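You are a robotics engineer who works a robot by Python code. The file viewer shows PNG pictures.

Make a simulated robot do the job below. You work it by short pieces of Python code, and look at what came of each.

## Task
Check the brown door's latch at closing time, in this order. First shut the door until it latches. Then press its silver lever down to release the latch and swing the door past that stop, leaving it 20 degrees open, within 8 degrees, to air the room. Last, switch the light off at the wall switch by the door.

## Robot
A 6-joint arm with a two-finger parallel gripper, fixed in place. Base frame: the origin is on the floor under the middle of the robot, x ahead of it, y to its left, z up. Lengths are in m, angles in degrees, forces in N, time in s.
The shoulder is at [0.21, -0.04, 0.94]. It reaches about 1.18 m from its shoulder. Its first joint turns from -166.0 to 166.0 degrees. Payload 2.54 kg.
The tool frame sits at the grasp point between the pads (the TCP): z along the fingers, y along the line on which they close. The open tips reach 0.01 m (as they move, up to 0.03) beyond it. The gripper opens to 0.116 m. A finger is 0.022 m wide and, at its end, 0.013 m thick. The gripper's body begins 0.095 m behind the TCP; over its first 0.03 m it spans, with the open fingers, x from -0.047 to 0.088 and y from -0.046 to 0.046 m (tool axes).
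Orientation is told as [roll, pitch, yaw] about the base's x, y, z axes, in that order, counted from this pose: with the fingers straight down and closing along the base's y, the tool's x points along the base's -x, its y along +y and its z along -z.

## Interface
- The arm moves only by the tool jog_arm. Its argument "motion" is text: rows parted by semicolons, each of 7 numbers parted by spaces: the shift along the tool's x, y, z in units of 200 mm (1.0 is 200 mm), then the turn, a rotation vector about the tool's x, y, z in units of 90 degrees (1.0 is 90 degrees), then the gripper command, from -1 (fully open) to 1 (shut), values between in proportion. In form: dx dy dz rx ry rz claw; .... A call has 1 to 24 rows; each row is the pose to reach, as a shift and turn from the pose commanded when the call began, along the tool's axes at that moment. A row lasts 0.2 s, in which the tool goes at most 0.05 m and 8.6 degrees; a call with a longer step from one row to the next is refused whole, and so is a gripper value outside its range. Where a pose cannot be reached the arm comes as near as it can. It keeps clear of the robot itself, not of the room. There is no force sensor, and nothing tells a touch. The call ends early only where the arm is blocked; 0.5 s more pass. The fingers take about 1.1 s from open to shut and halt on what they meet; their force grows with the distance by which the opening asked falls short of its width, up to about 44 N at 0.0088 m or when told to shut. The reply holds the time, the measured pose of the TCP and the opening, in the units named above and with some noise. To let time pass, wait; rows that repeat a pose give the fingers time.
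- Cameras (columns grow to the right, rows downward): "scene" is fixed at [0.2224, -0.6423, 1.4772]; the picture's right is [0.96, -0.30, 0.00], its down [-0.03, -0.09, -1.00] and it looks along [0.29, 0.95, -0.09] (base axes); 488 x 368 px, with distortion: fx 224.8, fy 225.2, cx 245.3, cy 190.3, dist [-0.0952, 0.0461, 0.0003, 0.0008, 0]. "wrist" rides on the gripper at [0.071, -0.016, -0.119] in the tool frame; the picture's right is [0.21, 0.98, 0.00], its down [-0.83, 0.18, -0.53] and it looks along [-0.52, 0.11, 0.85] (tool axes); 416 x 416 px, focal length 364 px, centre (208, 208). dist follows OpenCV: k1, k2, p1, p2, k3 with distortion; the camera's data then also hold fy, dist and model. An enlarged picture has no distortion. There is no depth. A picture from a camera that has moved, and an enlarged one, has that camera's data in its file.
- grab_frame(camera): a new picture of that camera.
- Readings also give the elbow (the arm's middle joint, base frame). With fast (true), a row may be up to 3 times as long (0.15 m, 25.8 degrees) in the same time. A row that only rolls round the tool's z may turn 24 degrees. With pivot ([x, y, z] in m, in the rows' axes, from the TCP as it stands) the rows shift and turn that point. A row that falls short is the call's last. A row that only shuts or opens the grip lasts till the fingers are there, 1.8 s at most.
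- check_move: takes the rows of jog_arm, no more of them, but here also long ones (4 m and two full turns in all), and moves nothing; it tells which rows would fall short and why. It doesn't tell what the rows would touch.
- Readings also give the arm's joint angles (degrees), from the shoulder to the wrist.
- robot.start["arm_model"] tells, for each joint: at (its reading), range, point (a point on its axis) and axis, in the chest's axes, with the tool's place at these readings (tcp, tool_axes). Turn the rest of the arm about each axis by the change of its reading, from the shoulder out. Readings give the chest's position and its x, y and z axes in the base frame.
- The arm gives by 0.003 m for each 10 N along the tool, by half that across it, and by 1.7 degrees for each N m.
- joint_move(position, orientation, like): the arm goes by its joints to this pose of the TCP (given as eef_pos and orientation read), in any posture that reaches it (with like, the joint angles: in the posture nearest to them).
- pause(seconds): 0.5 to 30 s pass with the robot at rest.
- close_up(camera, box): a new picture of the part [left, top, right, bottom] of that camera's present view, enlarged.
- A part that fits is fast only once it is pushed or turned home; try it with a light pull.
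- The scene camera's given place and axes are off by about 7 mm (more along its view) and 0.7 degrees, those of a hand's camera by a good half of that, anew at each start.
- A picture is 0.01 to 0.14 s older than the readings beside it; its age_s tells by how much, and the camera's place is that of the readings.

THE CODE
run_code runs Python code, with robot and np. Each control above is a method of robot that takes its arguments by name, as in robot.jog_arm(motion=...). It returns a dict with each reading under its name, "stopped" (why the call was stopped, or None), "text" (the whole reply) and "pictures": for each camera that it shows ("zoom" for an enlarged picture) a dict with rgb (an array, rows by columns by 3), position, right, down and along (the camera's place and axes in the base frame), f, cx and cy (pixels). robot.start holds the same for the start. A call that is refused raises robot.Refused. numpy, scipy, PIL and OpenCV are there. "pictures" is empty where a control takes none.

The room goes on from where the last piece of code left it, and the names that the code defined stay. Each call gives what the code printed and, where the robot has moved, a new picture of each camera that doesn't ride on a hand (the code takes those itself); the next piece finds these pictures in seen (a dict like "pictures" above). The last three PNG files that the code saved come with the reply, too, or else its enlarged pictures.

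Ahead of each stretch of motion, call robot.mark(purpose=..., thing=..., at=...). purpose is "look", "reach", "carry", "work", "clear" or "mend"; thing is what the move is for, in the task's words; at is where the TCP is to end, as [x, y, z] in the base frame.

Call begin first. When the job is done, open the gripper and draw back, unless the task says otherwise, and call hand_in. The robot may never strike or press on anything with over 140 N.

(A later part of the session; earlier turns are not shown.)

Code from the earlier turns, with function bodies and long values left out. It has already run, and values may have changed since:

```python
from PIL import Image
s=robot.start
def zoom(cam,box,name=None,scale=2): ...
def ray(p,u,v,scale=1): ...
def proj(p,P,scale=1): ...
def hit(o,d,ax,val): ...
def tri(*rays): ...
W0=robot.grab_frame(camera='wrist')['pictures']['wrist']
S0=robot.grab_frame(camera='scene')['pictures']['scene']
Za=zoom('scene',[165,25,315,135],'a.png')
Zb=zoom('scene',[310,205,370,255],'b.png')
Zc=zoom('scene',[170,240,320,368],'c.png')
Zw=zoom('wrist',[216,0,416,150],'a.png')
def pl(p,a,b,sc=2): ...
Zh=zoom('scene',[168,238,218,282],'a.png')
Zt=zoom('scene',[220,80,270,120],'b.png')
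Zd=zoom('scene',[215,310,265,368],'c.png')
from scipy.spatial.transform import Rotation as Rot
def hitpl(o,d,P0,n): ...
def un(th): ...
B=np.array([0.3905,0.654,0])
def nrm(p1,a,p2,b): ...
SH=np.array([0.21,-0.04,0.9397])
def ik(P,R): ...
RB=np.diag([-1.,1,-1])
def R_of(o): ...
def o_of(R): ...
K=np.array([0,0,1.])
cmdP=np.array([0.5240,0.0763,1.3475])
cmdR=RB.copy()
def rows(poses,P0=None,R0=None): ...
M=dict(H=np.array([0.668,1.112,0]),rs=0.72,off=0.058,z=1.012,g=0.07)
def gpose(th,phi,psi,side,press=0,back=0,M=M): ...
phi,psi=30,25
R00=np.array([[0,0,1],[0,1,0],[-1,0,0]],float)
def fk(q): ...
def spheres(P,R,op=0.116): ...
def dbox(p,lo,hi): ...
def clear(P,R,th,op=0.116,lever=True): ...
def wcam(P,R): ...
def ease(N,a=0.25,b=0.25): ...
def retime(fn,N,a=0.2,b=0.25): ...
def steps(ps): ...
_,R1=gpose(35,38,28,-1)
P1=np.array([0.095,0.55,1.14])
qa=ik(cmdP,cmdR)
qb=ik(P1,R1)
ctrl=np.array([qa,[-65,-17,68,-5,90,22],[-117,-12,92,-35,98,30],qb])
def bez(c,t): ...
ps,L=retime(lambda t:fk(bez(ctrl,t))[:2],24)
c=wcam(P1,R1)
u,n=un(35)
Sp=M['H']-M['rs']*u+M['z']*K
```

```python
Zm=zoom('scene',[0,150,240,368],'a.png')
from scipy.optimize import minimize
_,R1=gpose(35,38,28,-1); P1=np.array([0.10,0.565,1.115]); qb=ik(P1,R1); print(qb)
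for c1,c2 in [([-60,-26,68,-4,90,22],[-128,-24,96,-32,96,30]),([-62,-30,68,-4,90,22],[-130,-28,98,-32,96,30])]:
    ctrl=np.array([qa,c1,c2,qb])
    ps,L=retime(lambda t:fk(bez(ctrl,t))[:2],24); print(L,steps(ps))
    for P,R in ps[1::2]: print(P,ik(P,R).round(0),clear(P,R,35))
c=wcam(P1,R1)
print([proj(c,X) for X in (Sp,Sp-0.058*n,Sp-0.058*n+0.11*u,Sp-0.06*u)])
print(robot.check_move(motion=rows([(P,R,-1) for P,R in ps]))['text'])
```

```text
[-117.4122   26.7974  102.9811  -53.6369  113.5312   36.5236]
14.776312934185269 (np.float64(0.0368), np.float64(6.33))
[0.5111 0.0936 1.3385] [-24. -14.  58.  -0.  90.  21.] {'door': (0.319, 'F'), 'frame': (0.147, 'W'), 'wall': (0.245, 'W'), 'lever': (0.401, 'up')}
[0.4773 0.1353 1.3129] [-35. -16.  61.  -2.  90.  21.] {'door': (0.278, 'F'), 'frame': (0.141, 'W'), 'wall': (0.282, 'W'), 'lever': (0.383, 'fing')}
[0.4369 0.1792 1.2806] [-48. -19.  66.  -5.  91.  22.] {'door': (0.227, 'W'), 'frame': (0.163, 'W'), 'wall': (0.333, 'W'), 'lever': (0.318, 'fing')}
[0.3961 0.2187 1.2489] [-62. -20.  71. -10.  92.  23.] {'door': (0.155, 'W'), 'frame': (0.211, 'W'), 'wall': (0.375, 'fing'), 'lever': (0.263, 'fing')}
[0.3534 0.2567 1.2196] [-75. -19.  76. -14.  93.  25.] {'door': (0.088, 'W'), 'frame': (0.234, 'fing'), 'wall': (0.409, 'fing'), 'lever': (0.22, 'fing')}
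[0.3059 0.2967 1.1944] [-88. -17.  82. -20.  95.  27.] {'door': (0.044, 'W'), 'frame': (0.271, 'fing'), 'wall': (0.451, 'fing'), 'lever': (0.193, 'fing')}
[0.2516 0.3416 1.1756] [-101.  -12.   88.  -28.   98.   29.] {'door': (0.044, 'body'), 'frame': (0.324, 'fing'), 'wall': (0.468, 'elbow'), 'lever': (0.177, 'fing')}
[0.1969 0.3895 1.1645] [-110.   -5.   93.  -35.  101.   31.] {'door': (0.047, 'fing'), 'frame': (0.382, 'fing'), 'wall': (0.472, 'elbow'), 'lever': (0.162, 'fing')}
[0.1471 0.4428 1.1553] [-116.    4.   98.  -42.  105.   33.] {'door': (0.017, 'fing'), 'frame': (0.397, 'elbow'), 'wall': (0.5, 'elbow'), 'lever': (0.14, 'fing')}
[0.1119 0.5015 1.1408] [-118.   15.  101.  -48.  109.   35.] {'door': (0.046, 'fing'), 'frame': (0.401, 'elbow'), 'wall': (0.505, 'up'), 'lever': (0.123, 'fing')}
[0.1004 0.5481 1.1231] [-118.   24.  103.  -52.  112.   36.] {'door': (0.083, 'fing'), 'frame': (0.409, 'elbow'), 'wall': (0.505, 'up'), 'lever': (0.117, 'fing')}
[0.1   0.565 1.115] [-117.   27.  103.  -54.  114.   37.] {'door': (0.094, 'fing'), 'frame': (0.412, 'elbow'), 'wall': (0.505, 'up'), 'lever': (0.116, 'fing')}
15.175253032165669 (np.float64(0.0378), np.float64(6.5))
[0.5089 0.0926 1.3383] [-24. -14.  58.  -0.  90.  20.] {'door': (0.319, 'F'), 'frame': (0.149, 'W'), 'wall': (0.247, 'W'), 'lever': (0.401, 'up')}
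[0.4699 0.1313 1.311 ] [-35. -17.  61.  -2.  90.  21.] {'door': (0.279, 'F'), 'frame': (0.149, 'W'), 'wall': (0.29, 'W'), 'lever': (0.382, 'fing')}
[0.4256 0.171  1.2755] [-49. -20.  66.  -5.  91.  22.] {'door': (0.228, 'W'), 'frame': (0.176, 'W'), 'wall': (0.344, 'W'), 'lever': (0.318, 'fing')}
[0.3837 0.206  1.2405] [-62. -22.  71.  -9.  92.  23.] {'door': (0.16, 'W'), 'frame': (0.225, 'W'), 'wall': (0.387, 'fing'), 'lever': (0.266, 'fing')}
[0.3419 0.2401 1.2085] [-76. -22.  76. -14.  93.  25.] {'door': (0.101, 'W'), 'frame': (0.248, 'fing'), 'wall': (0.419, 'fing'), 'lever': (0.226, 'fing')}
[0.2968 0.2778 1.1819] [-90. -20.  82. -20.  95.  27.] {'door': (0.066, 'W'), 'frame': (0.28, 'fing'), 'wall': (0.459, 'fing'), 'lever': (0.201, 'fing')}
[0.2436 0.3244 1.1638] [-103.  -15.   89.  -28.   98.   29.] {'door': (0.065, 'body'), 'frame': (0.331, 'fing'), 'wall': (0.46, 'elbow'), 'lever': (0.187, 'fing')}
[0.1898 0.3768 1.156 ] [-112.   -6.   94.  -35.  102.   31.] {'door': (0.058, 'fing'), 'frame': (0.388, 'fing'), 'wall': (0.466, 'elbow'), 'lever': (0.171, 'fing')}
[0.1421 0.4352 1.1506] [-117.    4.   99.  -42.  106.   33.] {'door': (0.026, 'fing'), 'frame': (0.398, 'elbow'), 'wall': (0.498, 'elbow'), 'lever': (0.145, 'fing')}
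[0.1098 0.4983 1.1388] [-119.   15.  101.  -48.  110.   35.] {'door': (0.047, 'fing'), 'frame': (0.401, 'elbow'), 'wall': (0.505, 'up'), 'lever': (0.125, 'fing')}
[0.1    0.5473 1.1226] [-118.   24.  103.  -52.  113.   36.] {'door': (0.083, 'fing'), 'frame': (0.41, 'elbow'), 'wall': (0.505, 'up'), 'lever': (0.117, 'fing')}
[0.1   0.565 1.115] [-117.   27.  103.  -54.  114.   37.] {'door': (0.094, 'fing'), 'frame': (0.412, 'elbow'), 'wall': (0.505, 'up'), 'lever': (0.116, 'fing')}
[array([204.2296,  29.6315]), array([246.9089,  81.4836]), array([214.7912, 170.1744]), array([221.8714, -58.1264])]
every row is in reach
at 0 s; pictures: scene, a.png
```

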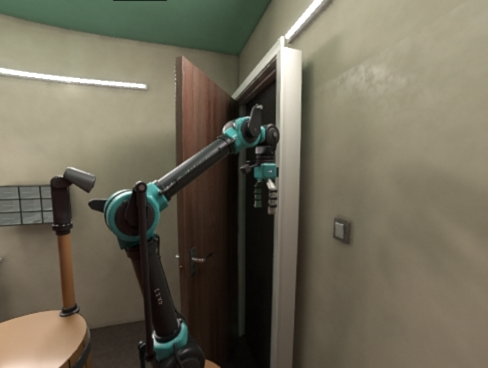

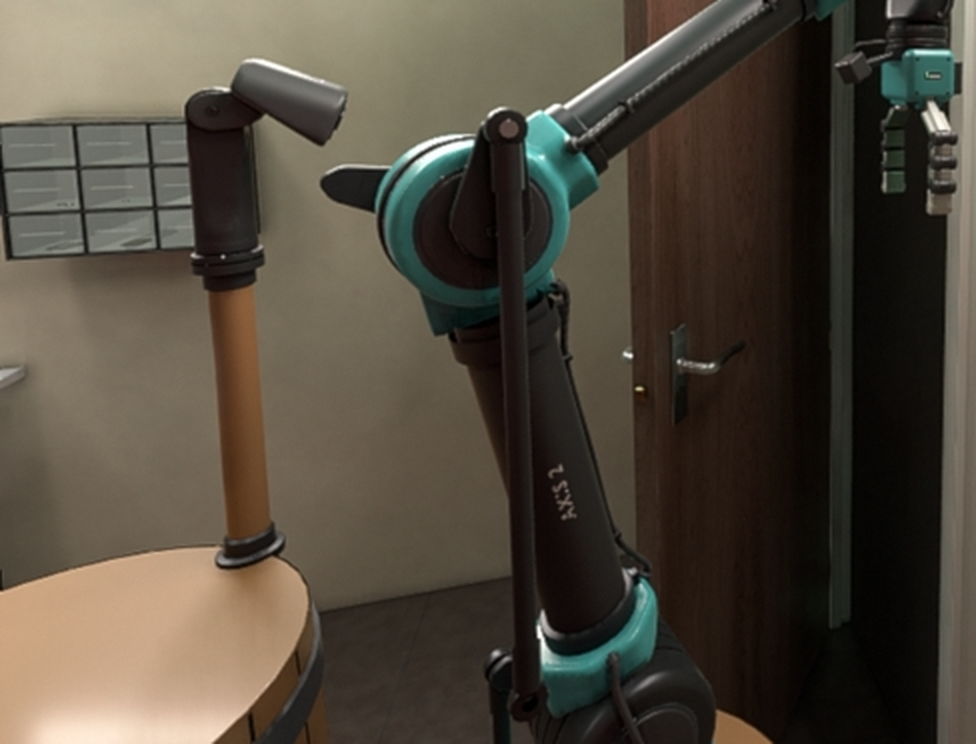

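```python
def G(op): return float(np.clip(1-2*op/0.116,-1,1))
cmdG=-1.0
def go(poses,**kw):
    global cmdP,cmdR,cmdG,last
    r=robot.jog_arm(motion=rows(poses),**kw); last=r
    if r['stopped'] is None:
        cmdP,cmdR,cmdG=np.array(poses[-1][0]),poses[-1][1],poses[-1][2]
    P=np.array(r['eef_pos']);R=R_of(r['orientation'])
    print(r['text']); print('stopped',r['stopped'],'err',P-poses[-1][0],'rot err',Rot.from_matrix(R@poses[-1][1].T).as_rotvec(degrees=True))
    return r
P1=np.array([0.10,0.56,1.115]); qb=ik(P1,R1)
ctrl=np.array([qa,[-62,-30,66,-2,90,22],[-134,-28,94,-18,90,28],qb])
ps,L=retime(lambda t:fk(bez(ctrl,t))[:2],22); print(qb,L,steps(ps))
gs=np.interp(np.arange(22),[0,9],[-1,G(0.07)])
cl=[clear(P,R,35,op=(1-g)/2*0.116) for (P,R),g in zip(ps,gs)]
print([c['door'] for c in cl])
poses=[(P,R,g) for (P,R),g in zip(ps,gs)]
ck=robot.check_move(motion=rows(poses))['text']; print(ck)
if min(c['door'][0] for c in cl)>0.045 and ck.startswith('every'):
    robot.mark(purpose='reach',thing="the brown door's silver lever",at=[0.25,0.615,1.012])
    go(poses)
    W1=robot.grab_frame(camera='wrist')['pictures']['wrist']
    Image.fromarray(W1['rgb']).resize((832,832),Image.LANCZOS).save('w.png')
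```

```text
[-117.6058   26.2258  103.2763  -53.5867  113.6871   36.6489] 14.971649609654506 (np.float64(0.0407), np.float64(7.0))
[(0.33, 'F'), (0.317, 'F'), (0.297, 'F'), (0.274, 'F'), (0.251, 'W'), (0.214, 'W'), (0.178, 'W'), (0.144, 'W'), (0.113, 'W'), (0.088, 'W'), (0.073, 'W'), (0.073, 'W'), (0.078, 'body'), (0.082, 'fing'), (0.067, 'fing'), (0.056, 'fing'), (0.055, 'fing'), (0.068, 'fing'), (0.084, 'fing'), (0.097, 'fing'), (0.103, 'fing'), (0.105, 'fing')]
every row is in reach
time_s: 5.5
eef_pos: [0.0998, 0.5597, 1.1165]
orientation: [-55.3, -16.8, 77.6]
opening: 0.0694
joint angles: [-117.7, 25.9, 0.0, 103.1, -53.5, 113.7, 36.9]
elbow: [0.1195, 0.1321, 1.3398]
joints allow a turn about the tool's z of: [130.0, -200.0]
chest position: [0.2093, 0.0019, 0.9397]
chest axes: [[1.0, 0.0, -0.0002], [0.0, 1.0, -0.0013], [0.0002, 0.0013, 1.0]]
stopped None err [-0.0002 -0.0003  0.0015] rot err [ 0.0204  0.0943 -0.1042]
at 6 s; pictures: scene, w.png
```

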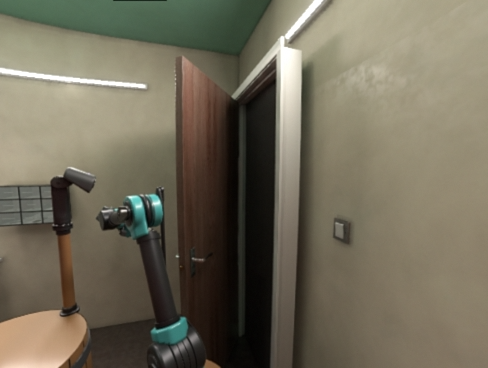

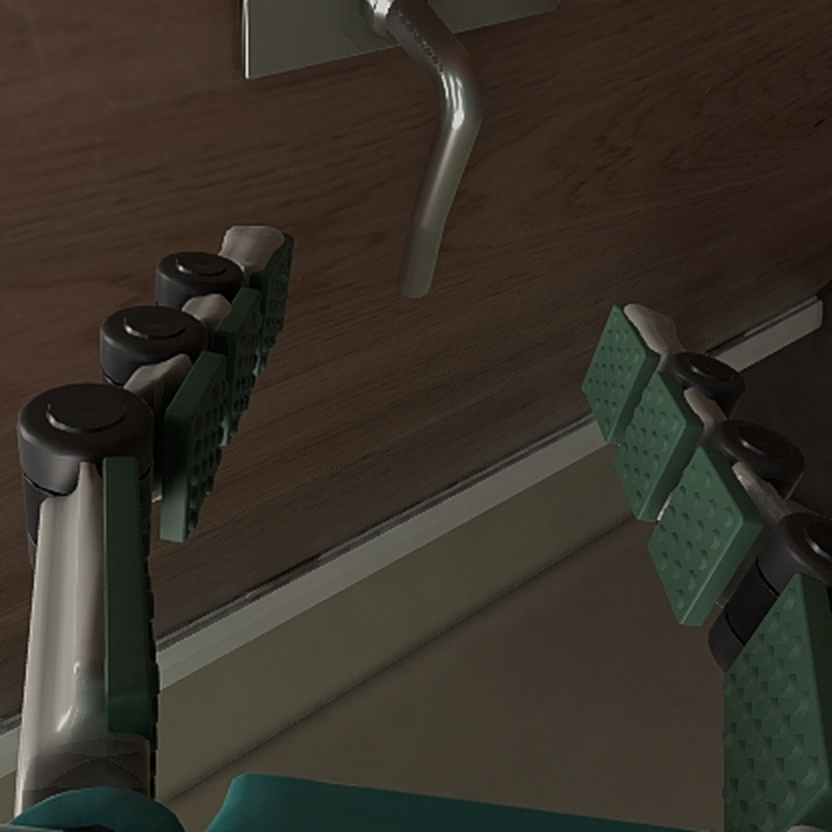

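```python
Z1=zoom('wrist',[110,0,290,180],'a.png')
Z2=zoom('wrist',[60,200,330,416],'b.png')
Z3=zoom('wrist',[300,100,416,216],'c.png')
for z_,f_ in ((Z2,'b.png'),(Z3,'c.png')):
    Image.fromarray(np.clip((z_['rgb']/255)**0.7*420,0,255).astype('uint8')).resize((832,832),Image.LANCZOS).save(f_)
print(W1['position'],Z1['rgb'].shape)
```

```text
[-0.0062  0.4891  1.173 ] (416, 416, 3)
at 6 s; pictures: a.png, b.png, c.png
```

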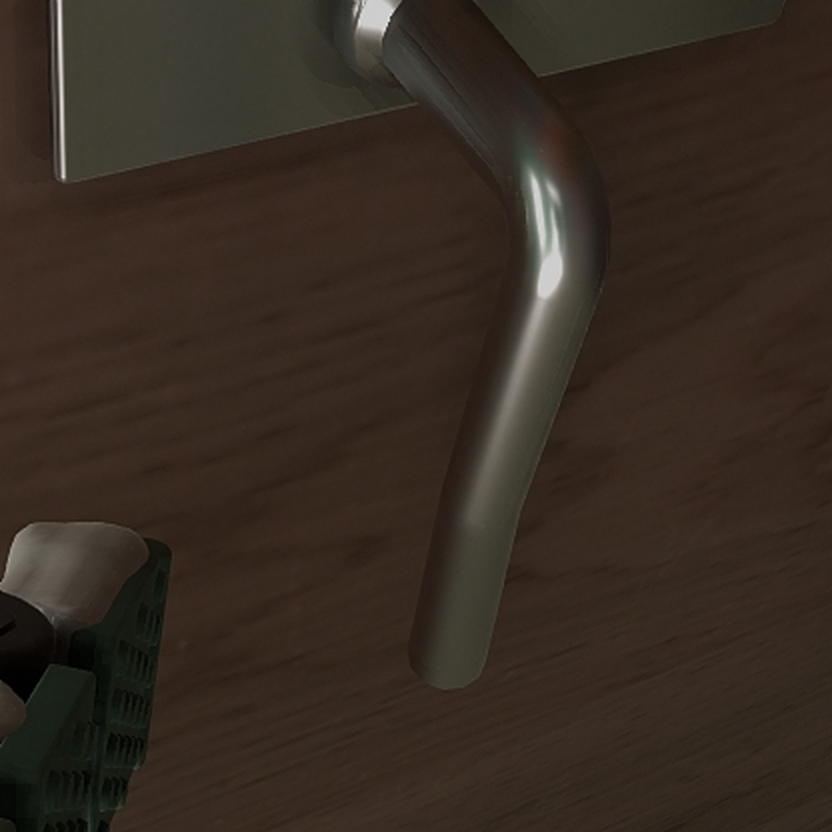

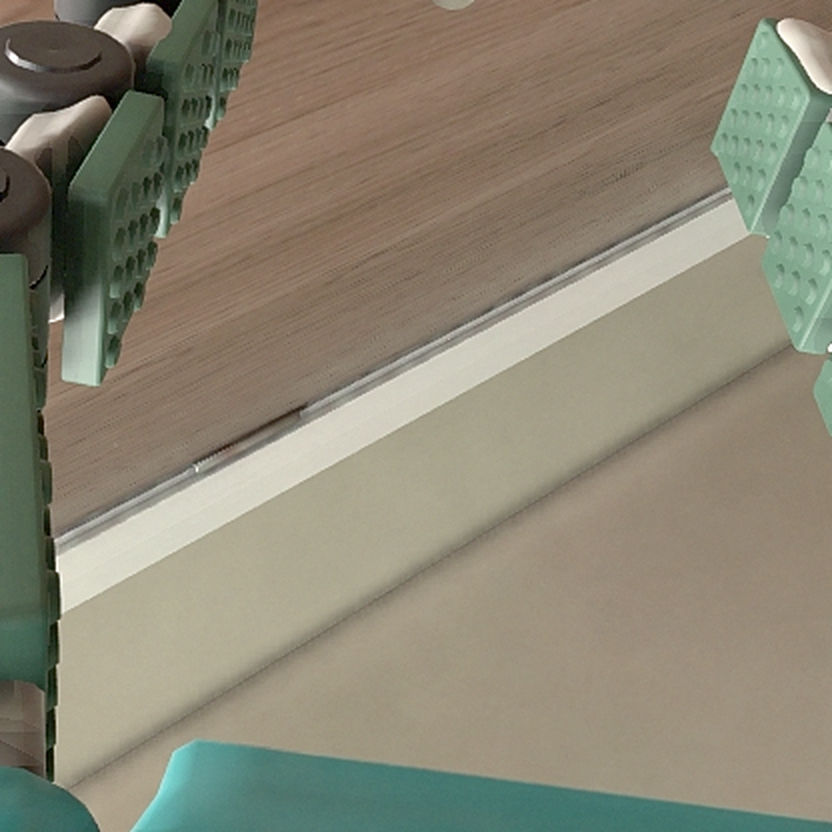

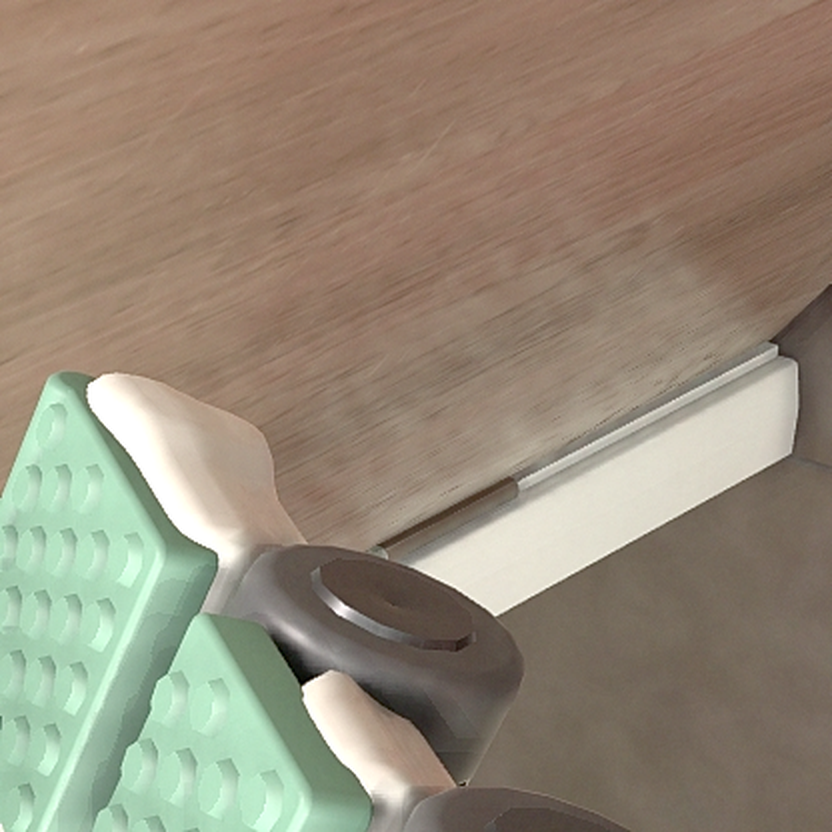

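```python
from scipy.optimize import least_squares
RW0=R_of(s['orientation']); RW1=R_of(last['orientation'])
for p_ in (W0,Zw): p_['Rt']=RW0
for p_ in (W1,Z1,Z2,Z3): p_['Rt']=RW1
prior=dict(hx=(0.66,.05),hy=(1.11,.05),al=(0,.6),th0=(35,3),w=(0.8,.05),t=(0.04,.004),e=(0.0,.005),rs=(0.73,.05),zl=(1.01,.03),pw=(0.02,.003),pt=(0.06,.01),pb=(0.09,.01),pk=(0.004,.001),
 off=(0.055,.01),ll=(0.115,.02),offt=(0.05,.01),zb=(0.01,.003),zt=(2.01,.05),cx=(0.647,.03),cy=(0.27,.03),wx=(0.83,.03),bx=(0.76,.03),
 swx=(0.826,.03),swy=(0.056,.03),swz=(1.24,.03),sww=(0.043,.003))
for i in range(3):
    prior['sp%d'%i]=(0,.006); prior['sr%d'%i]=(0,.6); prior['wp%d'%i]=(0,.003); prior['wr%d'%i]=(0,.3)
def cam(p,X):
    q=dict(p)
    if 'Rt' in p:
        dp=p['Rt']@np.array([X['wp%d'%i] for i in range(3)]); rv=p['Rt']@np.array([X['wr%d'%i] for i in range(3)])
    else:
        dp=np.array([X['sp%d'%i] for i in range(3)]); rv=np.array([X['sr%d'%i] for i in range(3)])
    Q=Rot.from_rotvec(rv,degrees=True).as_matrix()
    q['position']=p['position']+dp
    for k in ('right','down','along'): q[k]=Q@p[k]
    return q
def D(X,th,a,b,z):  # a: from the hinge toward the free edge, b: from the room face into the door
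    u,n=un(X[th]); return np.array([X['hx'],X['hy'],0])-a*u+(b+X['e'])*n+z*K
def Fr(X,x,y,z,y0=0.27):
    return np.array([x+np.tan(np.radians(X['al']))*(y-y0),y,z])
OBS=[]
def pt(p,uv,f,sig=2,nm=''): OBS.append(('p',p,uv,f,sig,nm))
def ln(p,uv,f,sig=2,nm=''): OBS.append(('l',p,uv,f,sig,nm))
def vert(f): return lambda X:(f(X),f(X)+K)
T='th0'
# wrist 0
pt(Zw,(145,217),lambda X:Fr(X,X['cx'],X['cy'],0),3,'cas')
for uv in [(675,3),(748,131),(828,268)]: ln(Zw,uv,lambda X:(D(X,T,0,X['t'],X['zb']),D(X,T,.7,X['t'],X['zb'])),3,'dbot')
for uv in [(0,95),(330,165),(505,207)]: ln(W0,uv,lambda X:(Fr(X,X['wx'],-.6,0),Fr(X,X['wx'],.3,0)),2,'wall')
for uv in [(297,383),(610,455),(825,500)]: ln(Zw,uv,lambda X:(Fr(X,X['bx'],.3,0),Fr(X,X['bx'],1,0)),4,'back')
pt(W0,(345,710),lambda X:Fr(X,X['swx'],X['swy']+X['sww'],X['swz']-X['sww']),2,'sw')
pt(W0,(198,692),lambda X:Fr(X,X['swx'],X['swy']-X['sww'],X['swz']-X['sww']),2,'sw')
pt(Zb,(375,482),lambda X:Fr(X,X['swx'],X['swy']+X['sww'],X['swz']-X['sww']),5,'sw')
pt(Zb,(602,578),lambda X:Fr(X,X['swx'],X['swy']-X['sww'],X['swz']-X['sww']),5,'sw')
pt(Zb,(388,186),lambda X:Fr(X,X['swx'],X['swy']+X['sww'],X['swz']+X['sww']),5,'sw')
pt(Zb,(616,259),lambda X:Fr(X,X['swx'],X['swy']-X['sww'],X['swz']+X['sww']),5,'sw')
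# scene
pt(Za,(120,216),lambda X:D(X,T,X['w'],X['t'],X['zt']),2,'top b'); pt(Za,(73,224),lambda X:D(X,T,X['w'],0,X['zt']),2,'top f')
pt(Zt,(378,434),lambda X:D(X,T,0.0,X['t'],X['zt']),8,'top h')
ln(Zt,(2,106),lambda X:(D(X,T,0,X['t'],X['zt']),D(X,T,.7,X['t'],X['zt'])),2,'top')
ln(Zt,(245,313),lambda X:(D(X,T,0,X['t'],X['zt']),D(X,T,.7,X['t'],X['zt'])),2,'top')
for uv in [(246,4),(263,740)]: ln(Zh,uv,vert(lambda X:D(X,T,X['w'],0,1)),2,'edge f')
ln(Zh,(368,360),vert(lambda X:D(X,T,X['w'],X['t'],1)),3,'edge b')
for uv in [(292,738),(400,505)]: ln(Zd,uv,lambda X:(D(X,T,0,X['t'],X['zb']),D(X,T,.7,X['t'],X['zb'])),4,'dbot')
for uv in [(555,335),(720,738)]: ln(Zd,uv,lambda X:(Fr(X,X['bx'],.3,0),Fr(X,X['bx'],1,0)),8,'back')
ln(Za,(753,180),vert(lambda X:Fr(X,X['cx'],X['cy'],1)),5,'cas'); ln(Zc,(668,370),vert(lambda X:Fr(X,X['cx'],X['cy'],1)),5,'cas')
for uv,a,b in [((453,199),1,1),((524,151),-1,1),((467,664),1,-1),((531,607),-1,-1)]:
    pt(Zh,uv,lambda X,a=a,b=b:D(X,T,X['rs']+a*X['pw'],X['t']+X['pk'],X['zl']+(X['pt'] if b>0 else -X['pb'])),3,'plate')
pt(Zh,(497,361),lambda X:D(X,T,X['rs'],X['t']+X['pk']+0.004,X['zl']),4,'rose')
pt(Zh,(802,254),lambda X:D(X,T,X['rs']-X['ll'],X['t']+X['offt'],X['zl']),4,'tip')
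ln(Zh,(700,337),lambda X:(D(X,T,X['rs'],X['t']+X['off'],X['zl']),D(X,T,X['rs']-.1,X['t']+X['off'],X['zl'])),4,'lev')
ln(Zh,(560,367),lambda X:(D(X,T,X['rs'],0,X['zl']),D(X,T,X['rs'],.1,X['zl'])),3,'neck')
# wrist 1
pt(Z1,(65,183),lambda X:D(X,T,X['rs']-X['pw'],-X['pk'],X['zl']+X['pt']),3,'plate'); pt(Z1,(777,22),lambda X:D(X,T,X['rs']-X['pw'],-X['pk'],X['zl']-X['pb']),3,'plate')
ln(Z1,(62,4),lambda X:(D(X,T,X['rs'],-X['pk'],X['zl']+X['pt']),D(X,T,X['rs']-.02,-X['pk'],X['zl']+X['pt'])),3,'plate')
pt(Z1,(447,664),lambda X:D(X,T,X['rs']-X['ll'],-X['offt'],X['zl']),4,'tip')
for uv in [(535,335),(505,435)]: ln(Z1,uv,lambda X:(D(X,T,X['rs'],-X['off'],X['zl']),D(X,T,X['rs']-.1,-X['off'],X['zl'])),5,'lev')
for uv in [(440,50),(490,105)]: ln(Z1,uv,lambda X:(D(X,T,X['rs'],0,X['zl']),D(X,T,X['rs'],-.1,X['zl'])),5,'neck')
Hl=lambda X:(np.array([X['hx'],X['hy'],0]),np.array([X['hx'],X['hy'],1]))
for p_,uv in [(Z2,(198,468)),(Z2,(303,412)),(Z3,(380,557)),(Z3,(517,487))]: ln(p_,uv,Hl,4,'hinge')
pt(Z3,(772,343),lambda X:D(X,T,0.0,0,X['zb']),6,'dcorner'); ln(Z3,(830,285),lambda X:(D(X,T,0,0,X['zb']),D(X,T,.3,0,X['zb'])),3,'dbot')
ln(Z3,(793,455),lambda X:(Fr(X,X['cx'],1.0,0),Fr(X,X['cx'],1.2,0)),4,'casfloor')
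def resid(x,verbose=False):
    X=dict(zip(prior,x)); out=[]
    for k,p,uv,f,sig,nm in OBS:
        c=cam(p,X)
        if k=='p': e=proj(c,f(X),2)-uv
        else:
            A,B_=f(X); nn=np.cross(A-c['position'],B_-c['position']); d=ray(c,*uv,2)[1]; d=d/(d@c['along'])
            e=np.array([2*c['f']*(nn@d)/np.hypot(nn@c['right'],nn@c['down'])])
        if verbose: print(nm,uv,e.round(1),end=' | ')
        out+=list(e/sig)
    out+=[(X[k]-m)/sg for k,(m,sg) in prior.items()]
    return np.array(out)
def fit(verbose=True):
    r=least_squares(resid,[m for m,_ in prior.values()],x_scale=[sg for _,sg in prior.values()],loss='soft_l1',f_scale=1.5)
    if verbose: resid(r.x,True)
    C=np.linalg.inv(r.jac.T@r.jac)
    print(); print({k:(round(float(v),4),round(float(e),4)) for k,v,e in zip(prior,r.x,np.sqrt(np.diag(C)))},r.cost)
    return dict(zip(prior,r.x))
X=fit()
print('grasp',D(X,T,X['rs']-0.065,-X['off'],X['zl']))
```

```text
cas (145, 217) [-0.4  0.1] | dbot (675, 3) [2.] | dbot (748, 131) [-0.1] | dbot (828, 268) [-0.7] | wall (0, 95) [0.1] | wall (330, 165) [-1.8] | wall (505, 207) [1.9] | back (297, 383) [-0.3] | back (610, 455) [1.7] | back (825, 500) [-1.3] | sw (345, 710) [-1.   0.8] | sw (198, 692) [ 1.1 -1.3] | sw (375, 482) [ 0.4 -0.1] | sw (602, 578) [-2.  2.] | sw (388, 186) [ 1.  -0.3] | sw (616, 259) [ 1.1 -3.2] | top b (120, 216) [-0.4  0.4] | top f (73, 224) [-0.4  0.5] | top h (378, 434) [ 1.1 -2.8] | top (2, 106) [-1.8] | top (245, 313) [1.4] | edge f (246, 4) [-0.2] | edge f (263, 740) [-0.3] | edge b (368, 360) [1.1] | dbot (292, 738) [1.8] | dbot (400, 505) [-0.8] | back (555, 335) [1.8] | back (720, 738) [-0.9] | cas (753, 180) [-1.2] | cas (668, 370) [5.1] | plate (453, 199) [ 2.2 -0.2] | plate (524, 151) [-0.4  3.7] | plate (467, 664) [-3.6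  0.4] | plate (531, 607) [-0.3 -1.5] | rose (497, 361) [ 7.4 -0.9] | tip (802, 254) [ 0.6 -1. ] | lev (700, 337) [3.3] | neck (560, 367) [-1.2] | plate (65, 183) [-0.4  0.2] | plate (777, 22) [0.8 0.1] | plate (62, 4) [-0.9] | tip (447, 664) [-0.1 -0.6] | lev (535, 335) [0.3] | lev (505, 435) [2.1] | neck (440, 50) [1.4] | neck (490, 105) [-1.5] | hinge (198, 468) [-0.3] | hinge (303, 412) [0.6] | hinge (380, 557) [0.2] | hinge (517, 487) [-1.5] | dcorner (772, 343) [-2. -0.] | dbot (830, 285) [-1.2] | casfloor (793, 455) [-0.6] | 
{'hx': (0.6711, 0.0047), 'hy': (1.0859, 0.0037), 'al': (-0.2191, 0.2715), 'th0': (34.9444, 0.1996), 'w': (0.7774, 0.0048), 't': (0.0382, 0.001), 'e': (0.0043, 0.002), 'rs': (0.7138, 0.005), 'zl': (1.0175, 0.0026), 'pw': (0.0201, 0.0006), 'pt': (0.0582, 0.0009), 'pb': (0.0893, 0.0009), 'pk': (0.0036, 0.001), 'off': (0.055, 0.0014), 'll': (0.1088, 0.002), 'offt': (0.0562, 0.0015), 'zb': (0.0106, 0.0029), 'zt': (1.9832, 0.0046), 'cx': (0.6644, 0.0026), 'cy': (0.254, 0.004), 'wx': (0.8447, 0.0038), 'bx': (0.7764, 0.0036), 'swx': (0.8356, 0.0041), 'swy': (0.0518, 0.0024), 'swz': (1.2398, 0.0031), 'sww': (0.0424, 0.0006), 'sp0': (0.0012, 0.0044), 'sr0': (-0.4362, 0.1261), 'wp0': (-0.0027, 0.0031), 'wr0': (0.4685, 0.1253), 'sp1': (-0.0007, 0.0044), 'sr1': (-0.2623, 0.0548), 'wp1': (-0.0016, 0.0023), 'wr1': (-0.523, 0.163), 'sp2': (-0.0003, 0.0034), 'sr2': (-0.3278, 0.2048), 'wp2': (-0.0, 0.0024), 'wr2': (0.1658, 0.1777)} 12.964871819446593
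grasp [0.258  0.5831 1.0175]
at 6 s; pictures: none, as the robot has not moved
```

```python
PW1=np.array(last['eef_pos'])
def totool(p,uv,Pt,Rt,ax,val,X_=None):
    c=cam(p,X_) if X_ else p
    o,d=ray(c,*uv,2); return hit(Rt.T@(o-Pt),Rt.T@d,ax,val)
for uv in [(617,305),(648,358),(610,443),(583,385),(655,373),(688,435),(645,520),(615,452),(700,448),(742,528),(685,623),(650,548)]:
    print(uv,totool(W1,uv,PW1,RW1,1,0.0347,X))
for uv in [(293,237),(285,318),(257,290),(225,355),(183,540)]:
    print(uv,totool(W1,uv,PW1,RW1,1,-0.0347,X))
print('open')
for uv in [(745,362),(790,425),(746,513),(698,443)]:
    print(uv,totool(W0,uv,np.array(s['eef_pos']),RW0,1,0.058,X))
M.update(H=np.array([X['hx'],X['hy'],0]),rs=X['rs'],off=X['off']-X['e'],z=X['zl'],g=0.07)
PHI,PSI=30,25
Pg,Rg=gpose(X['th0'],PHI,PSI,-1); print(Pg,ik(Pg,Rg))
for th,pr in [(35,0),(0,0),(0,45),(10,45),(20,0)]:
    P,R=gpose(th,PHI,PSI,-1,pr); print(th,pr,P,ik(P,R).round(0),clear(P,R,th,op=0.02,lever=False))
```

```text
(617, 305) [0.0168 0.0347 0.0202]
(648, 358) [ 0.0173  0.0347 -0.0037]
(610, 443) [-0.0018  0.0347 -0.0035]
(583, 385) [-0.0036  0.0347  0.0215]
(655, 373) [ 0.017   0.0347 -0.0087]
(688, 435) [ 0.0169  0.0347 -0.0275]
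(645, 520) [-0.0003  0.0347 -0.0276]
(615, 452) [-0.0013  0.0347 -0.0071]
(700, 448) [ 0.0177  0.0347 -0.0321]
(742, 528) [ 0.0174  0.0347 -0.049 ]
(685, 623) [-0.0002  0.0347 -0.0492]
(650, 548) [-0.0017  0.0347 -0.0327]
(293, 237) [ 0.0084 -0.0347  0.0427]
(285, 318) [-0.0149 -0.0347  0.048 ]
(257, 290) [ 0.015  -0.0347 -0.0032]
(225, 355) [ 0.0151 -0.0347 -0.0269]
(183, 540) [-0.0033 -0.0347 -0.0457]
open
(745, 362) [0.0152 0.058  0.0084]
(790, 425) [ 0.0146  0.058  -0.0131]
(746, 513) [-0.0037  0.058  -0.0151]
(698, 443) [-0.0057  0.058   0.01  ]
[0.2608 0.5872 1.0175] [-104.2836   30.9176  119.2448  -61.4429  108.5671   23.5437]
35 0 [0.2603 0.5876 1.0175] [-104.   31.  119.  -61.  109.   24.] {'door': (0.024, 'fing'), 'frame': (0.369, 'elbow'), 'wall': (0.505, 'up')}
0 0 [0.6204 0.4421 1.0175] [-60.   5. 130. -46.  41. -23.] {'door': (0.024, 'fing'), 'frame': (0.044, 'cam'), 'wall': (0.178, 'fing')}
0 45 [0.6204 0.4216 0.968 ] [-65.  14. 129. -49.  72. -54.] {'door': (0.024, 'fing'), 'frame': (0.054, 'cam'), 'wall': (0.178, 'fing')}
10 45 [0.5058 0.4405 0.968 ] [-78.  16. 129. -52.  90. -39.] {'door': (0.024, 'fing'), 'frame': (0.155, 'fing'), 'wall': (0.291, 'fing')}
20 0 [0.4033 0.4983 1.0175] [-93.  13. 128. -63.  85.  11.] {'door': (0.024, 'fing'), 'frame': (0.266, 'fing'), 'wall': (0.395, 'fing')}
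at 6 s; pictures: none, as the robot has not moved
```

```python
from scipy.spatial.transform import Slerp
def slerp(Ra,Rb,t): return Ra@Rot.from_rotvec(t*Rot.from_matrix(Ra.T@Rb).as_rotvec()).as_matrix()
BK=0.007
Pg,Rg=gpose(X['th0'],PHI,PSI,-1,back=BK)
Pa,Ra=cmdP.copy(),cmdR.copy()
ctrl=np.array([Pa,Pa+(Pg-Pa)*0.25,Pg-0.08*Rg[:,2],Pg])
ps,L=retime(lambda t:(bez(ctrl,t),slerp(Ra,Rg,min(1,t*1.25))),10,a=0.25,b=0.45); print(L,steps(ps))
for P,R in ps: print(P,ik(P,R).round(0),clear(P,R,35,op=0.07))
poses=[(P,R,cmdG) for P,R in ps]
ck=robot.check_move(motion=rows(poses))['text']; print(ck)
if ck.startswith('every'):
    robot.mark(purpose='reach',thing="the brown door's silver lever",at=Pg.round(3).tolist())
    go(poses)
    W2=robot.grab_frame(camera='wrist')['pictures']['wrist']; RW2=R_of(last['orientation']); PW2=np.array(last['eef_pos']); W2['Rt']=RW2
    Image.fromarray(W2['rgb']).resize((832,832),Image.LANCZOS).save('w.png')
    Z4=zoom('wrist',[80,30,350,300],'a.png'); Z4['Rt']=RW2
    Zs2=zoom('scene',[140,215,220,290],'b.png')
```

```text
3.691639113899122 (np.float64(0.0248), np.float64(1.62))
[0.1063 0.5613 1.1111] [-117.   26.  104.  -54.  114.   36.] {'door': (0.119, 'fing'), 'frame': (0.411, 'elbow'), 'wall': (0.505, 'up'), 'lever': (0.112, 'fing')}
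[0.1225 0.5659 1.1007] [-116.   27.  106.  -55.  114.   34.] {'door': (0.109, 'fing'), 'frame': (0.407, 'elbow'), 'wall': (0.505, 'up'), 'lever': (0.096, 'fing')}
[0.1422 0.5724 1.0877] [-114.   28.  108.  -56.  113.   32.] {'door': (0.097, 'fing'), 'frame': (0.402, 'elbow'), 'wall': (0.505, 'up'), 'lever': (0.079, 'fing')}
[0.1622 0.5788 1.0745] [-112.   29.  110.  -58.  113.   30.] {'door': (0.085, 'fing'), 'frame': (0.397, 'elbow'), 'wall': (0.505, 'up'), 'lever': (0.062, 'fing')}
[0.1826 0.5841 1.0616] [-111.   30.  112.  -59.  113.   28.] {'door': (0.072, 'fing'), 'frame': (0.392, 'elbow'), 'wall': (0.505, 'up'), 'lever': (0.047, 'fing')}
[0.2035 0.5877 1.0489] [-109.   31.  114.  -60.  112.   26.] {'door': (0.058, 'fing'), 'frame': (0.386, 'elbow'), 'wall': (0.505, 'up'), 'lever': (0.031, 'fing')}
[0.2235 0.5893 1.0373] [-107.   31.  116.  -61.  111.   25.] {'door': (0.043, 'fing'), 'frame': (0.38, 'elbow'), 'wall': (0.505, 'up'), 'lever': (0.015, 'fing')}
[0.24   0.5891 1.0283] [-106.   31.  117.  -61.  110.   24.] {'door': (0.029, 'fing'), 'frame': (0.375, 'elbow'), 'wall': (0.505, 'up'), 'lever': (0.005, 'fing')}
[0.2509 0.5883 1.0226] [-105.   31.  118.  -61.  109.   24.] {'door': (0.02, 'fing'), 'frame': (0.372, 'elbow'), 'wall': (0.505, 'up'), 'lever': (0.003, 'fing')}
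[0.2546 0.5879 1.0206] [-105.   31.  119.  -61.  109.   24.] {'door': (0.017, 'fing'), 'frame': (0.37, 'elbow'), 'wall': (0.505, 'up'), 'lever': (0.004, 'fing')}
every row is in reach
time_s: 7.9
eef_pos: [0.254, 0.5862, 1.02]
orientation: [-62.3, -12.0, 77.4]
opening: 0.0694
joint angles: [-104.9, 30.5, 0.0, 118.8, -61.3, 108.8, 23.8]
elbow: [0.1517, 0.1776, 1.3236]
joints allow a turn about the tool's z of: [140.0, -190.0]
chest position: [0.2094, 0.0021, 0.9396]
chest axes: [[1.0, 0.0, -0.0003], [0.0, 1.0, -0.0016], [0.0003, 0.0016, 1.0]]
stopped None err [-0.0006 -0.0017 -0.0006] rot err [-0.1771  0.1192  0.3704]
at 8 s; pictures: scene, w.png, a.png, b.png
```

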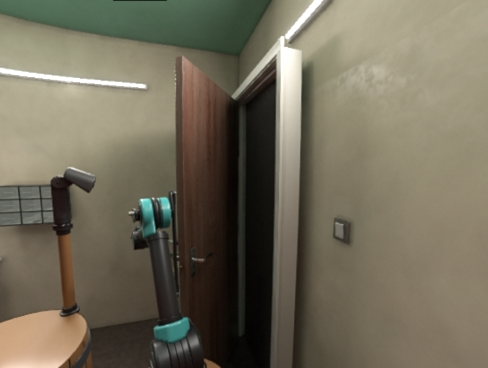

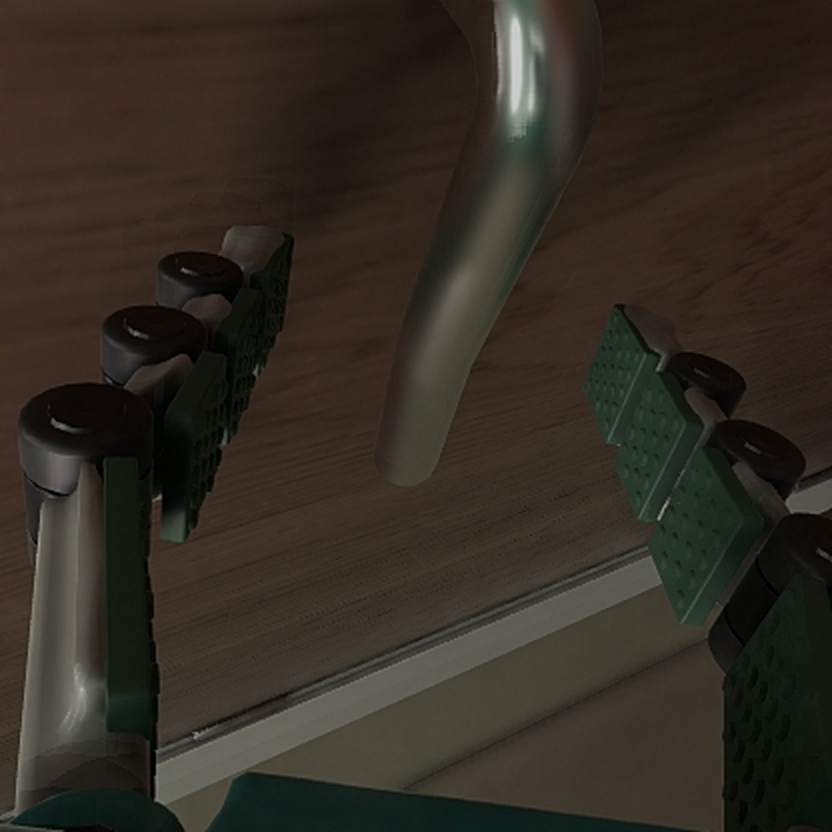

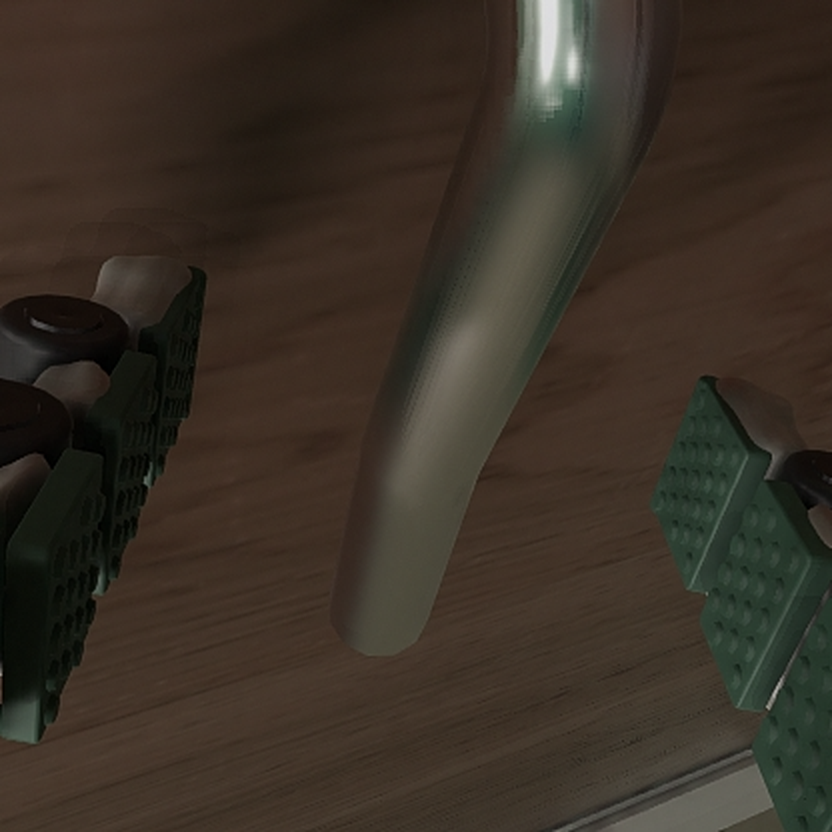

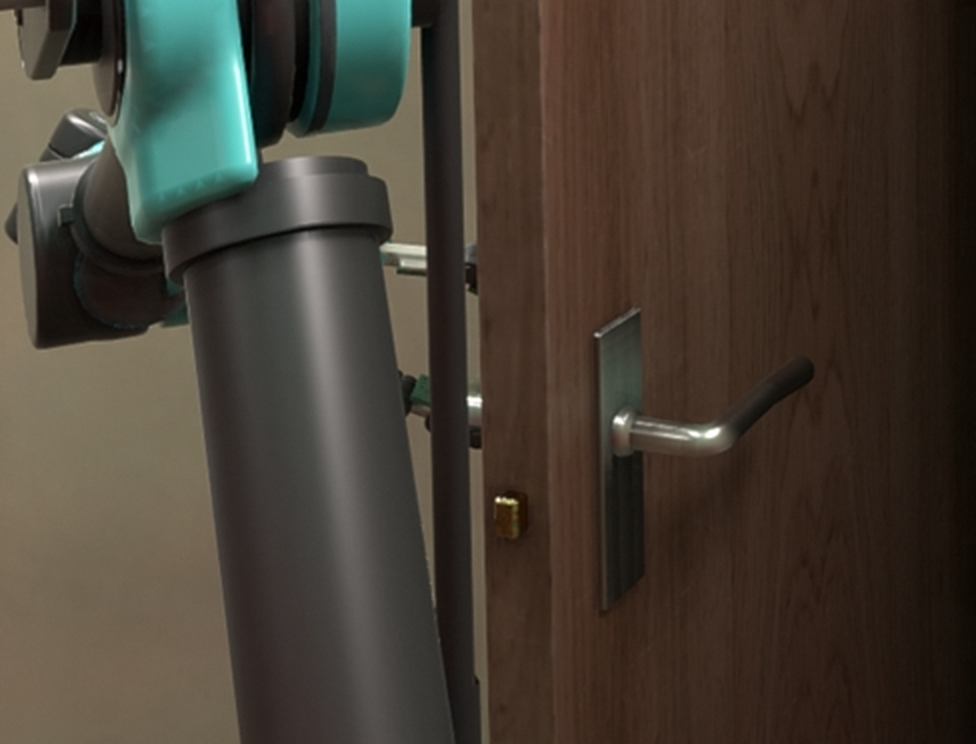

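```python
pt(Z4,(379,620),lambda X:D(X,T,X['rs']-X['ll'],-X['offt'],X['zl']),8,'tip')
for uv in [(512,270),(452,400)]: ln(Z4,uv,lambda X:(D(X,T,X['rs'],-X['off'],X['zl']),D(X,T,X['rs']-.1,-X['off'],X['zl'])),8,'lev')
for uv in [(197,736),(285,699)]: ln(W2,uv,Hl,3,'hinge')
prior.update(xw=(0.0105,.001),yp=(0.0352,.001),z1=(0.022,.01),z3=(-0.045,.01),z3t=(-0.03,.01))
for uv,f in [((617,305),lambda X:[X['xw'],X['yp'],X['z1']]),((294,237),lambda X:[X['xw'],-X['yp'],X['z1']]),((582,386),lambda X:[-X['xw'],X['yp'],X['z1']]),
             ((685,625),lambda X:[-X['xw'],X['yp'],X['z3']]),((183,542),lambda X:[-X['xw'],-X['yp'],X['z3']]),((742,528),lambda X:[X['xw'],X['yp'],X['z3']]),
             ((226,355),lambda X:[X['xw'],-X['yp'],X['z3t']]),((700,448),lambda X:[X['xw'],X['yp'],X['z3t']])]:
    pt(W2,uv,lambda X,f=f:PW2+RW2@np.array(f(X)),4,'pad')
X=fit()
for g in (0.05,0.07,0.09): print(g,RW2.T@(D(X,T,X['rs']-g,-X['off'],X['zl'])-PW2))
```

```text
cas (145, 217) [-0.7  0.9] | dbot (675, 3) [1.2] | dbot (748, 131) [-0.6] | dbot (828, 268) [-1.] | wall (0, 95) [0.4] | wall (330, 165) [-2.] | wall (505, 207) [1.5] | back (297, 383) [-0.6] | back (610, 455) [0.9] | back (825, 500) [-2.4] | sw (345, 710) [-0.7  0.9] | sw (198, 692) [ 0.8 -1.6] | sw (375, 482) [ 0.8 -0.2] | sw (602, 578) [-2.1  1.5] | sw (388, 186) [1.2 0.1] | sw (616, 259) [ 0.9 -3.1] | top b (120, 216) [-0.5  0.6] | top f (73, 224) [-0.5  0.8] | top h (378, 434) [ 0.  -4.3] | top (2, 106) [-1.8] | top (245, 313) [1.1] | edge f (246, 4) [-0.1] | edge f (263, 740) [-0.3] | edge b (368, 360) [1.1] | dbot (292, 738) [1.9] | dbot (400, 505) [-0.4] | back (555, 335) [4.5] | back (720, 738) [2.3] | cas (753, 180) [-0.5] | cas (668, 370) [5.3] | plate (453, 199) [ 2.3 -1.4] | plate (524, 151) [-0.3  2.8] | plate (467, 664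) [-3.5  0.9] | plate (531, 607) [-0.2 -0.8] | rose (497, 361) [ 7.5 -0.7] | tip (802, 254) [ 0.8 -0.9] | lev (700, 337) [3.3] | neck (560, 367) [-1.4] | plate (65, 183) [-0.2 -0.6] | plate (777, 22) [0.2 1. ] | plate (62, 4) [-0.5] | tip (447, 664) [-0.7 -2.8] | lev (535, 335) [-1.] | lev (505, 435) [0.9] | neck (440, 50) [1.8] | neck (490, 105) [-1.1] | hinge (198, 468) [-1.7] | hinge (303, 412) [-0.7] | hinge (380, 557) [-0.2] | hinge (517, 487) [-1.6] | dcorner (772, 343) [-2.7  0.7] | dbot (830, 285) [-1.2] | casfloor (793, 455) [-0.1] | tip (379, 620) [-1.5  8.1] | lev (512, 270) [-1.6] | lev (452, 400) [7.6] | hinge (197, 736) [1.] | hinge (285, 699) [1.4] | pad (617, 305) [ 2.5 -0.1] | pad (294, 237) [-7.2 -1.5] | pad (582, 386) [ 7.  -3.8] | pad (685, 625) [-2.7  0.8] | pad (183, 542) [2.4 3.4] | pad (742, 528) [-0.2 -2. ] | pad (226, 355) [0.6 2.8] | pad (700, 448) [-1.8 -0.9] | 
{'hx': (0.6743, 0.0043), 'hy': (1.0879, 0.0036), 'al': (-0.1138, 0.2532), 'th0': (35.1065, 0.1794), 'w': (0.7771, 0.0046), 't': (0.0384, 0.001), 'e': (0.0043, 0.0019), 'rs': (0.7131, 0.0047), 'zl': (1.0181, 0.0015), 'pw': (0.0201, 0.0006), 'pt': (0.0588, 0.0009), 'pb': (0.0897, 0.0009), 'pk': (0.0036, 0.001), 'off': (0.055, 0.0014), 'll': (0.1094, 0.002), 'offt': (0.0561, 0.0015), 'zb': (0.0099, 0.0028), 'zt': (1.9878, 0.0042), 'cx': (0.6651, 0.0026), 'cy': (0.252, 0.0036), 'wx': (0.8453, 0.0036), 'bx': (0.7763, 0.0034), 'swx': (0.8381, 0.0031), 'swy': (0.0515, 0.0014), 'swz': (1.2415, 0.0018), 'sww': (0.0424, 0.0005), 'sp0': (0.0009, 0.0043), 'sr0': (-0.4026, 0.1228), 'wp0': (-0.0077, 0.0017), 'wr0': (0.5496, 0.092), 'sp1': (-0.0016, 0.0041), 'sr1': (-0.2576, 0.055), 'wp1': (-0.0014, 0.0006), 'wr1': (-0.3155, 0.1173), 'sp2': (0.0015, 0.0028), 'sr2': (-0.4213, 0.1968), 'wp2': (-0.0018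, 0.0021), 'wr2': (0.2058, 0.1618), 'xw': (0.0097, 0.0004), 'yp': (0.0357, 0.0009), 'z1': (0.0248, 0.0038), 'z3': (-0.0465, 0.0024), 'z3t': (-0.0284, 0.0028)} 20.886349146955887
0.05 [ 0.012  -0.0005 -0.0003]
0.07 [-0.0061 -0.0007  0.0083]
0.09 [-0.0241 -0.0009  0.0169]
at 8 s; pictures: none, as the robot has not moved
```

```python
robot.mark(purpose='reach',thing="the brown door's silver lever",at=cmdP.round(3).tolist())
go([(cmdP,cmdR,1.0)])
W3=robot.grab_frame(camera='wrist')['pictures']['wrist']; RW3=R_of(last['orientation']); PW3=np.array(last['eef_pos']); W3['Rt']=RW3
Image.fromarray(np.clip((W3['rgb']/255)**0.8*400,0,255).astype('uint8')).resize((832,832),Image.LANCZOS).save('w.png')
Zs3=zoom('scene',[140,215,220,290],'b.png')
```

```text
time_s: 9.3
eef_pos: [0.2559, 0.5874, 1.0223]
orientation: [-62.0, -11.6, 77.2]
opening: 0.0161
joint angles: [-104.8, 30.4, 0.0, 118.3, -60.9, 108.9, 23.4]
elbow: [0.1517, 0.1776, 1.3236]
joints allow a turn about the tool's z of: [140.0, -190.0]
chest position: [0.2094, 0.0019, 0.9396]
chest axes: [[1.0, 0.0, -0.0003], [0.0, 1.0, -0.0014], [0.0003, 0.0014, 1.0]]
stopped None err [ 0.0013 -0.0005  0.0017] rot err [-0.5014  0.4949  0.232 ]
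at 9 s; pictures: scene, w.png, b.png
```

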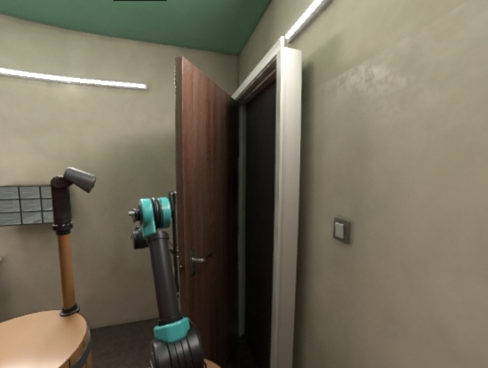

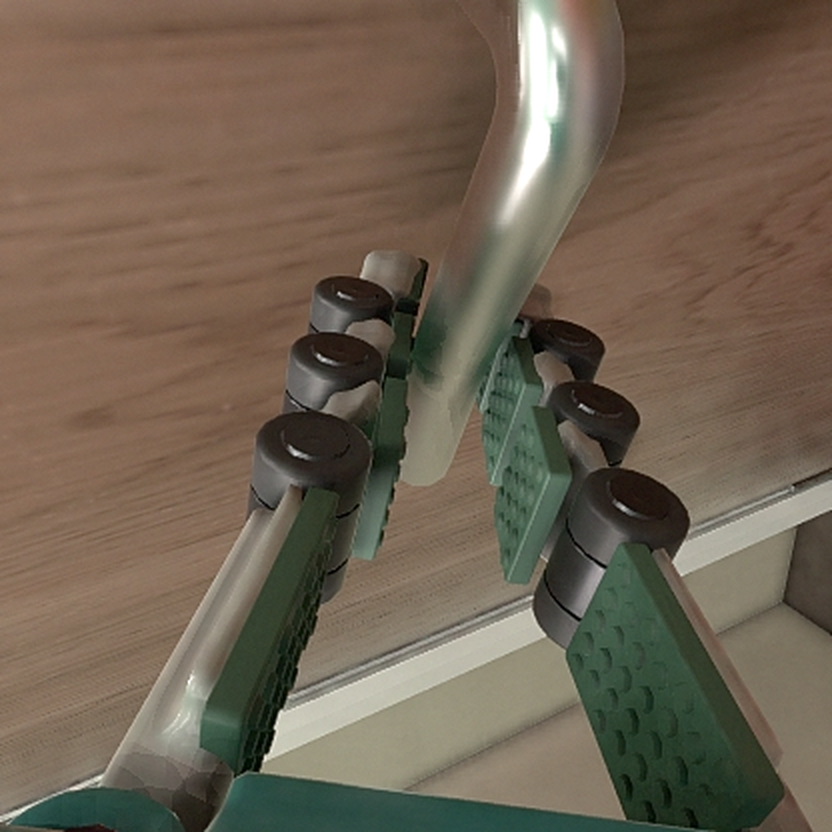

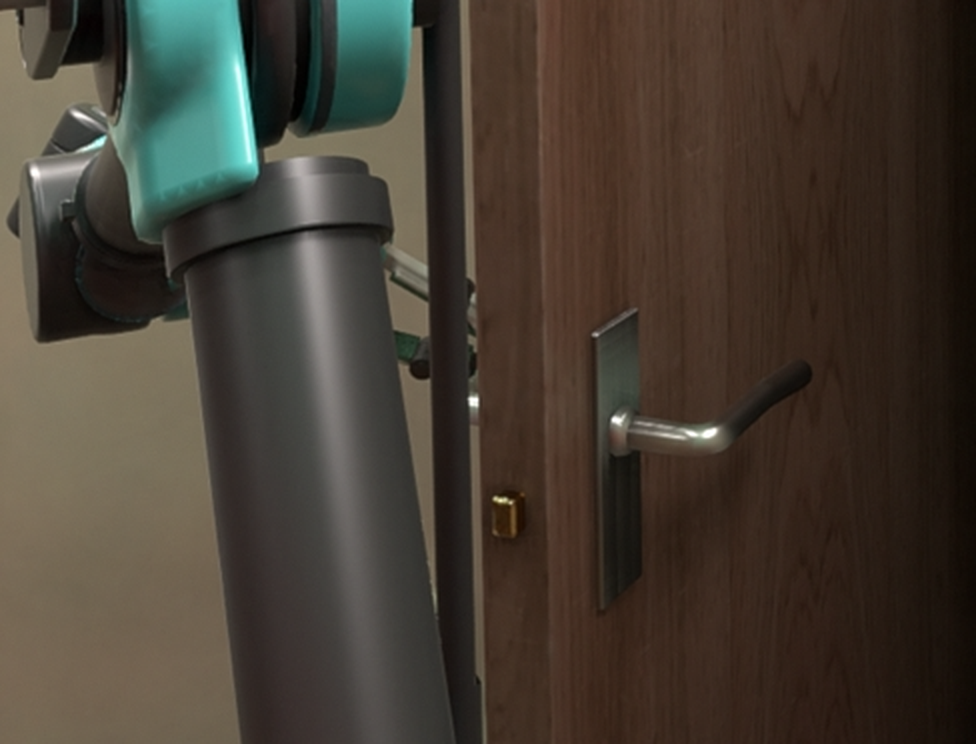

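```python
Hh=np.array([X['hx'],X['hy'],0]); TH0=X['th0']-0.0
Pgrip=cmdP.copy()+np.array([0.001,0,0.003]); Rgrip=cmdR.copy()
S0_=D(X,T,X['rs'],0,X['zl']); u0,n0=un(TH0)
def hand(th,press=0,back=0):
    Qp=Rot.from_rotvec(-n0*np.radians(press)).as_matrix()
    P=S0_+Qp@(Pgrip-back*Rgrip[:,2]-S0_); R=Qp@Rgrip
    Q=Rot.from_euler('z',TH0-th,degrees=True).as_matrix()
    return Hh+Q@(P-Hh),Q@R
ths=TH0+(3-TH0)*ease(18,0.3,0.35)
poses=[(*hand(t),1.0) for t in ths]; print(steps(poses))
ck=robot.check_move(motion=rows(poses))['text']; print(ck)
def wshot(name='w.png'):
    p=robot.grab_frame(camera='wrist')['pictures']['wrist']; p['Rt']=R_of(last['orientation'])
    Image.fromarray(np.clip((p['rgb']/255)**0.8*330,0,255).astype('uint8')).resize((832,832),Image.LANCZOS).save(name); return p
if ck.startswith('every'):
    robot.mark(purpose='work',thing='shut the brown door until it latches',at=hand(0)[0].round(3).tolist())
    go(poses)
    W4=wshot()
    Zs4=zoom('scene',[230,230,310,300],'a.png')
    Zs5=zoom('scene',[225,30,305,115],'b.png')
```

```text
(np.float64(0.0266), np.float64(2.34))
every row is in reach
time_s: 13.2
eef_pos: [0.5866, 0.4401, 1.023]
orientation: [-61.9, -11.6, 109.7]
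opening: 0.0154
joint angles: [-65.0, 2.1, 0.0, 128.8, -50.7, 46.5, -16.3]
elbow: [0.2197, -0.0262, 1.3837]
joints allow a turn about the tool's z of: [180.0, -150.0]
chest position: [0.211, 0.0006, 0.9392]
chest axes: [[1.0, 0.0, -0.0005], [0.0, 1.0, -0.0004], [0.0005, 0.0004, 1.0]]
stopped None err [ 0.0012 -0.0018 -0.0006] rot err [-0.7208  0.2427  0.6461]
at 13 s; pictures: scene, w.png, a.png, b.png
```

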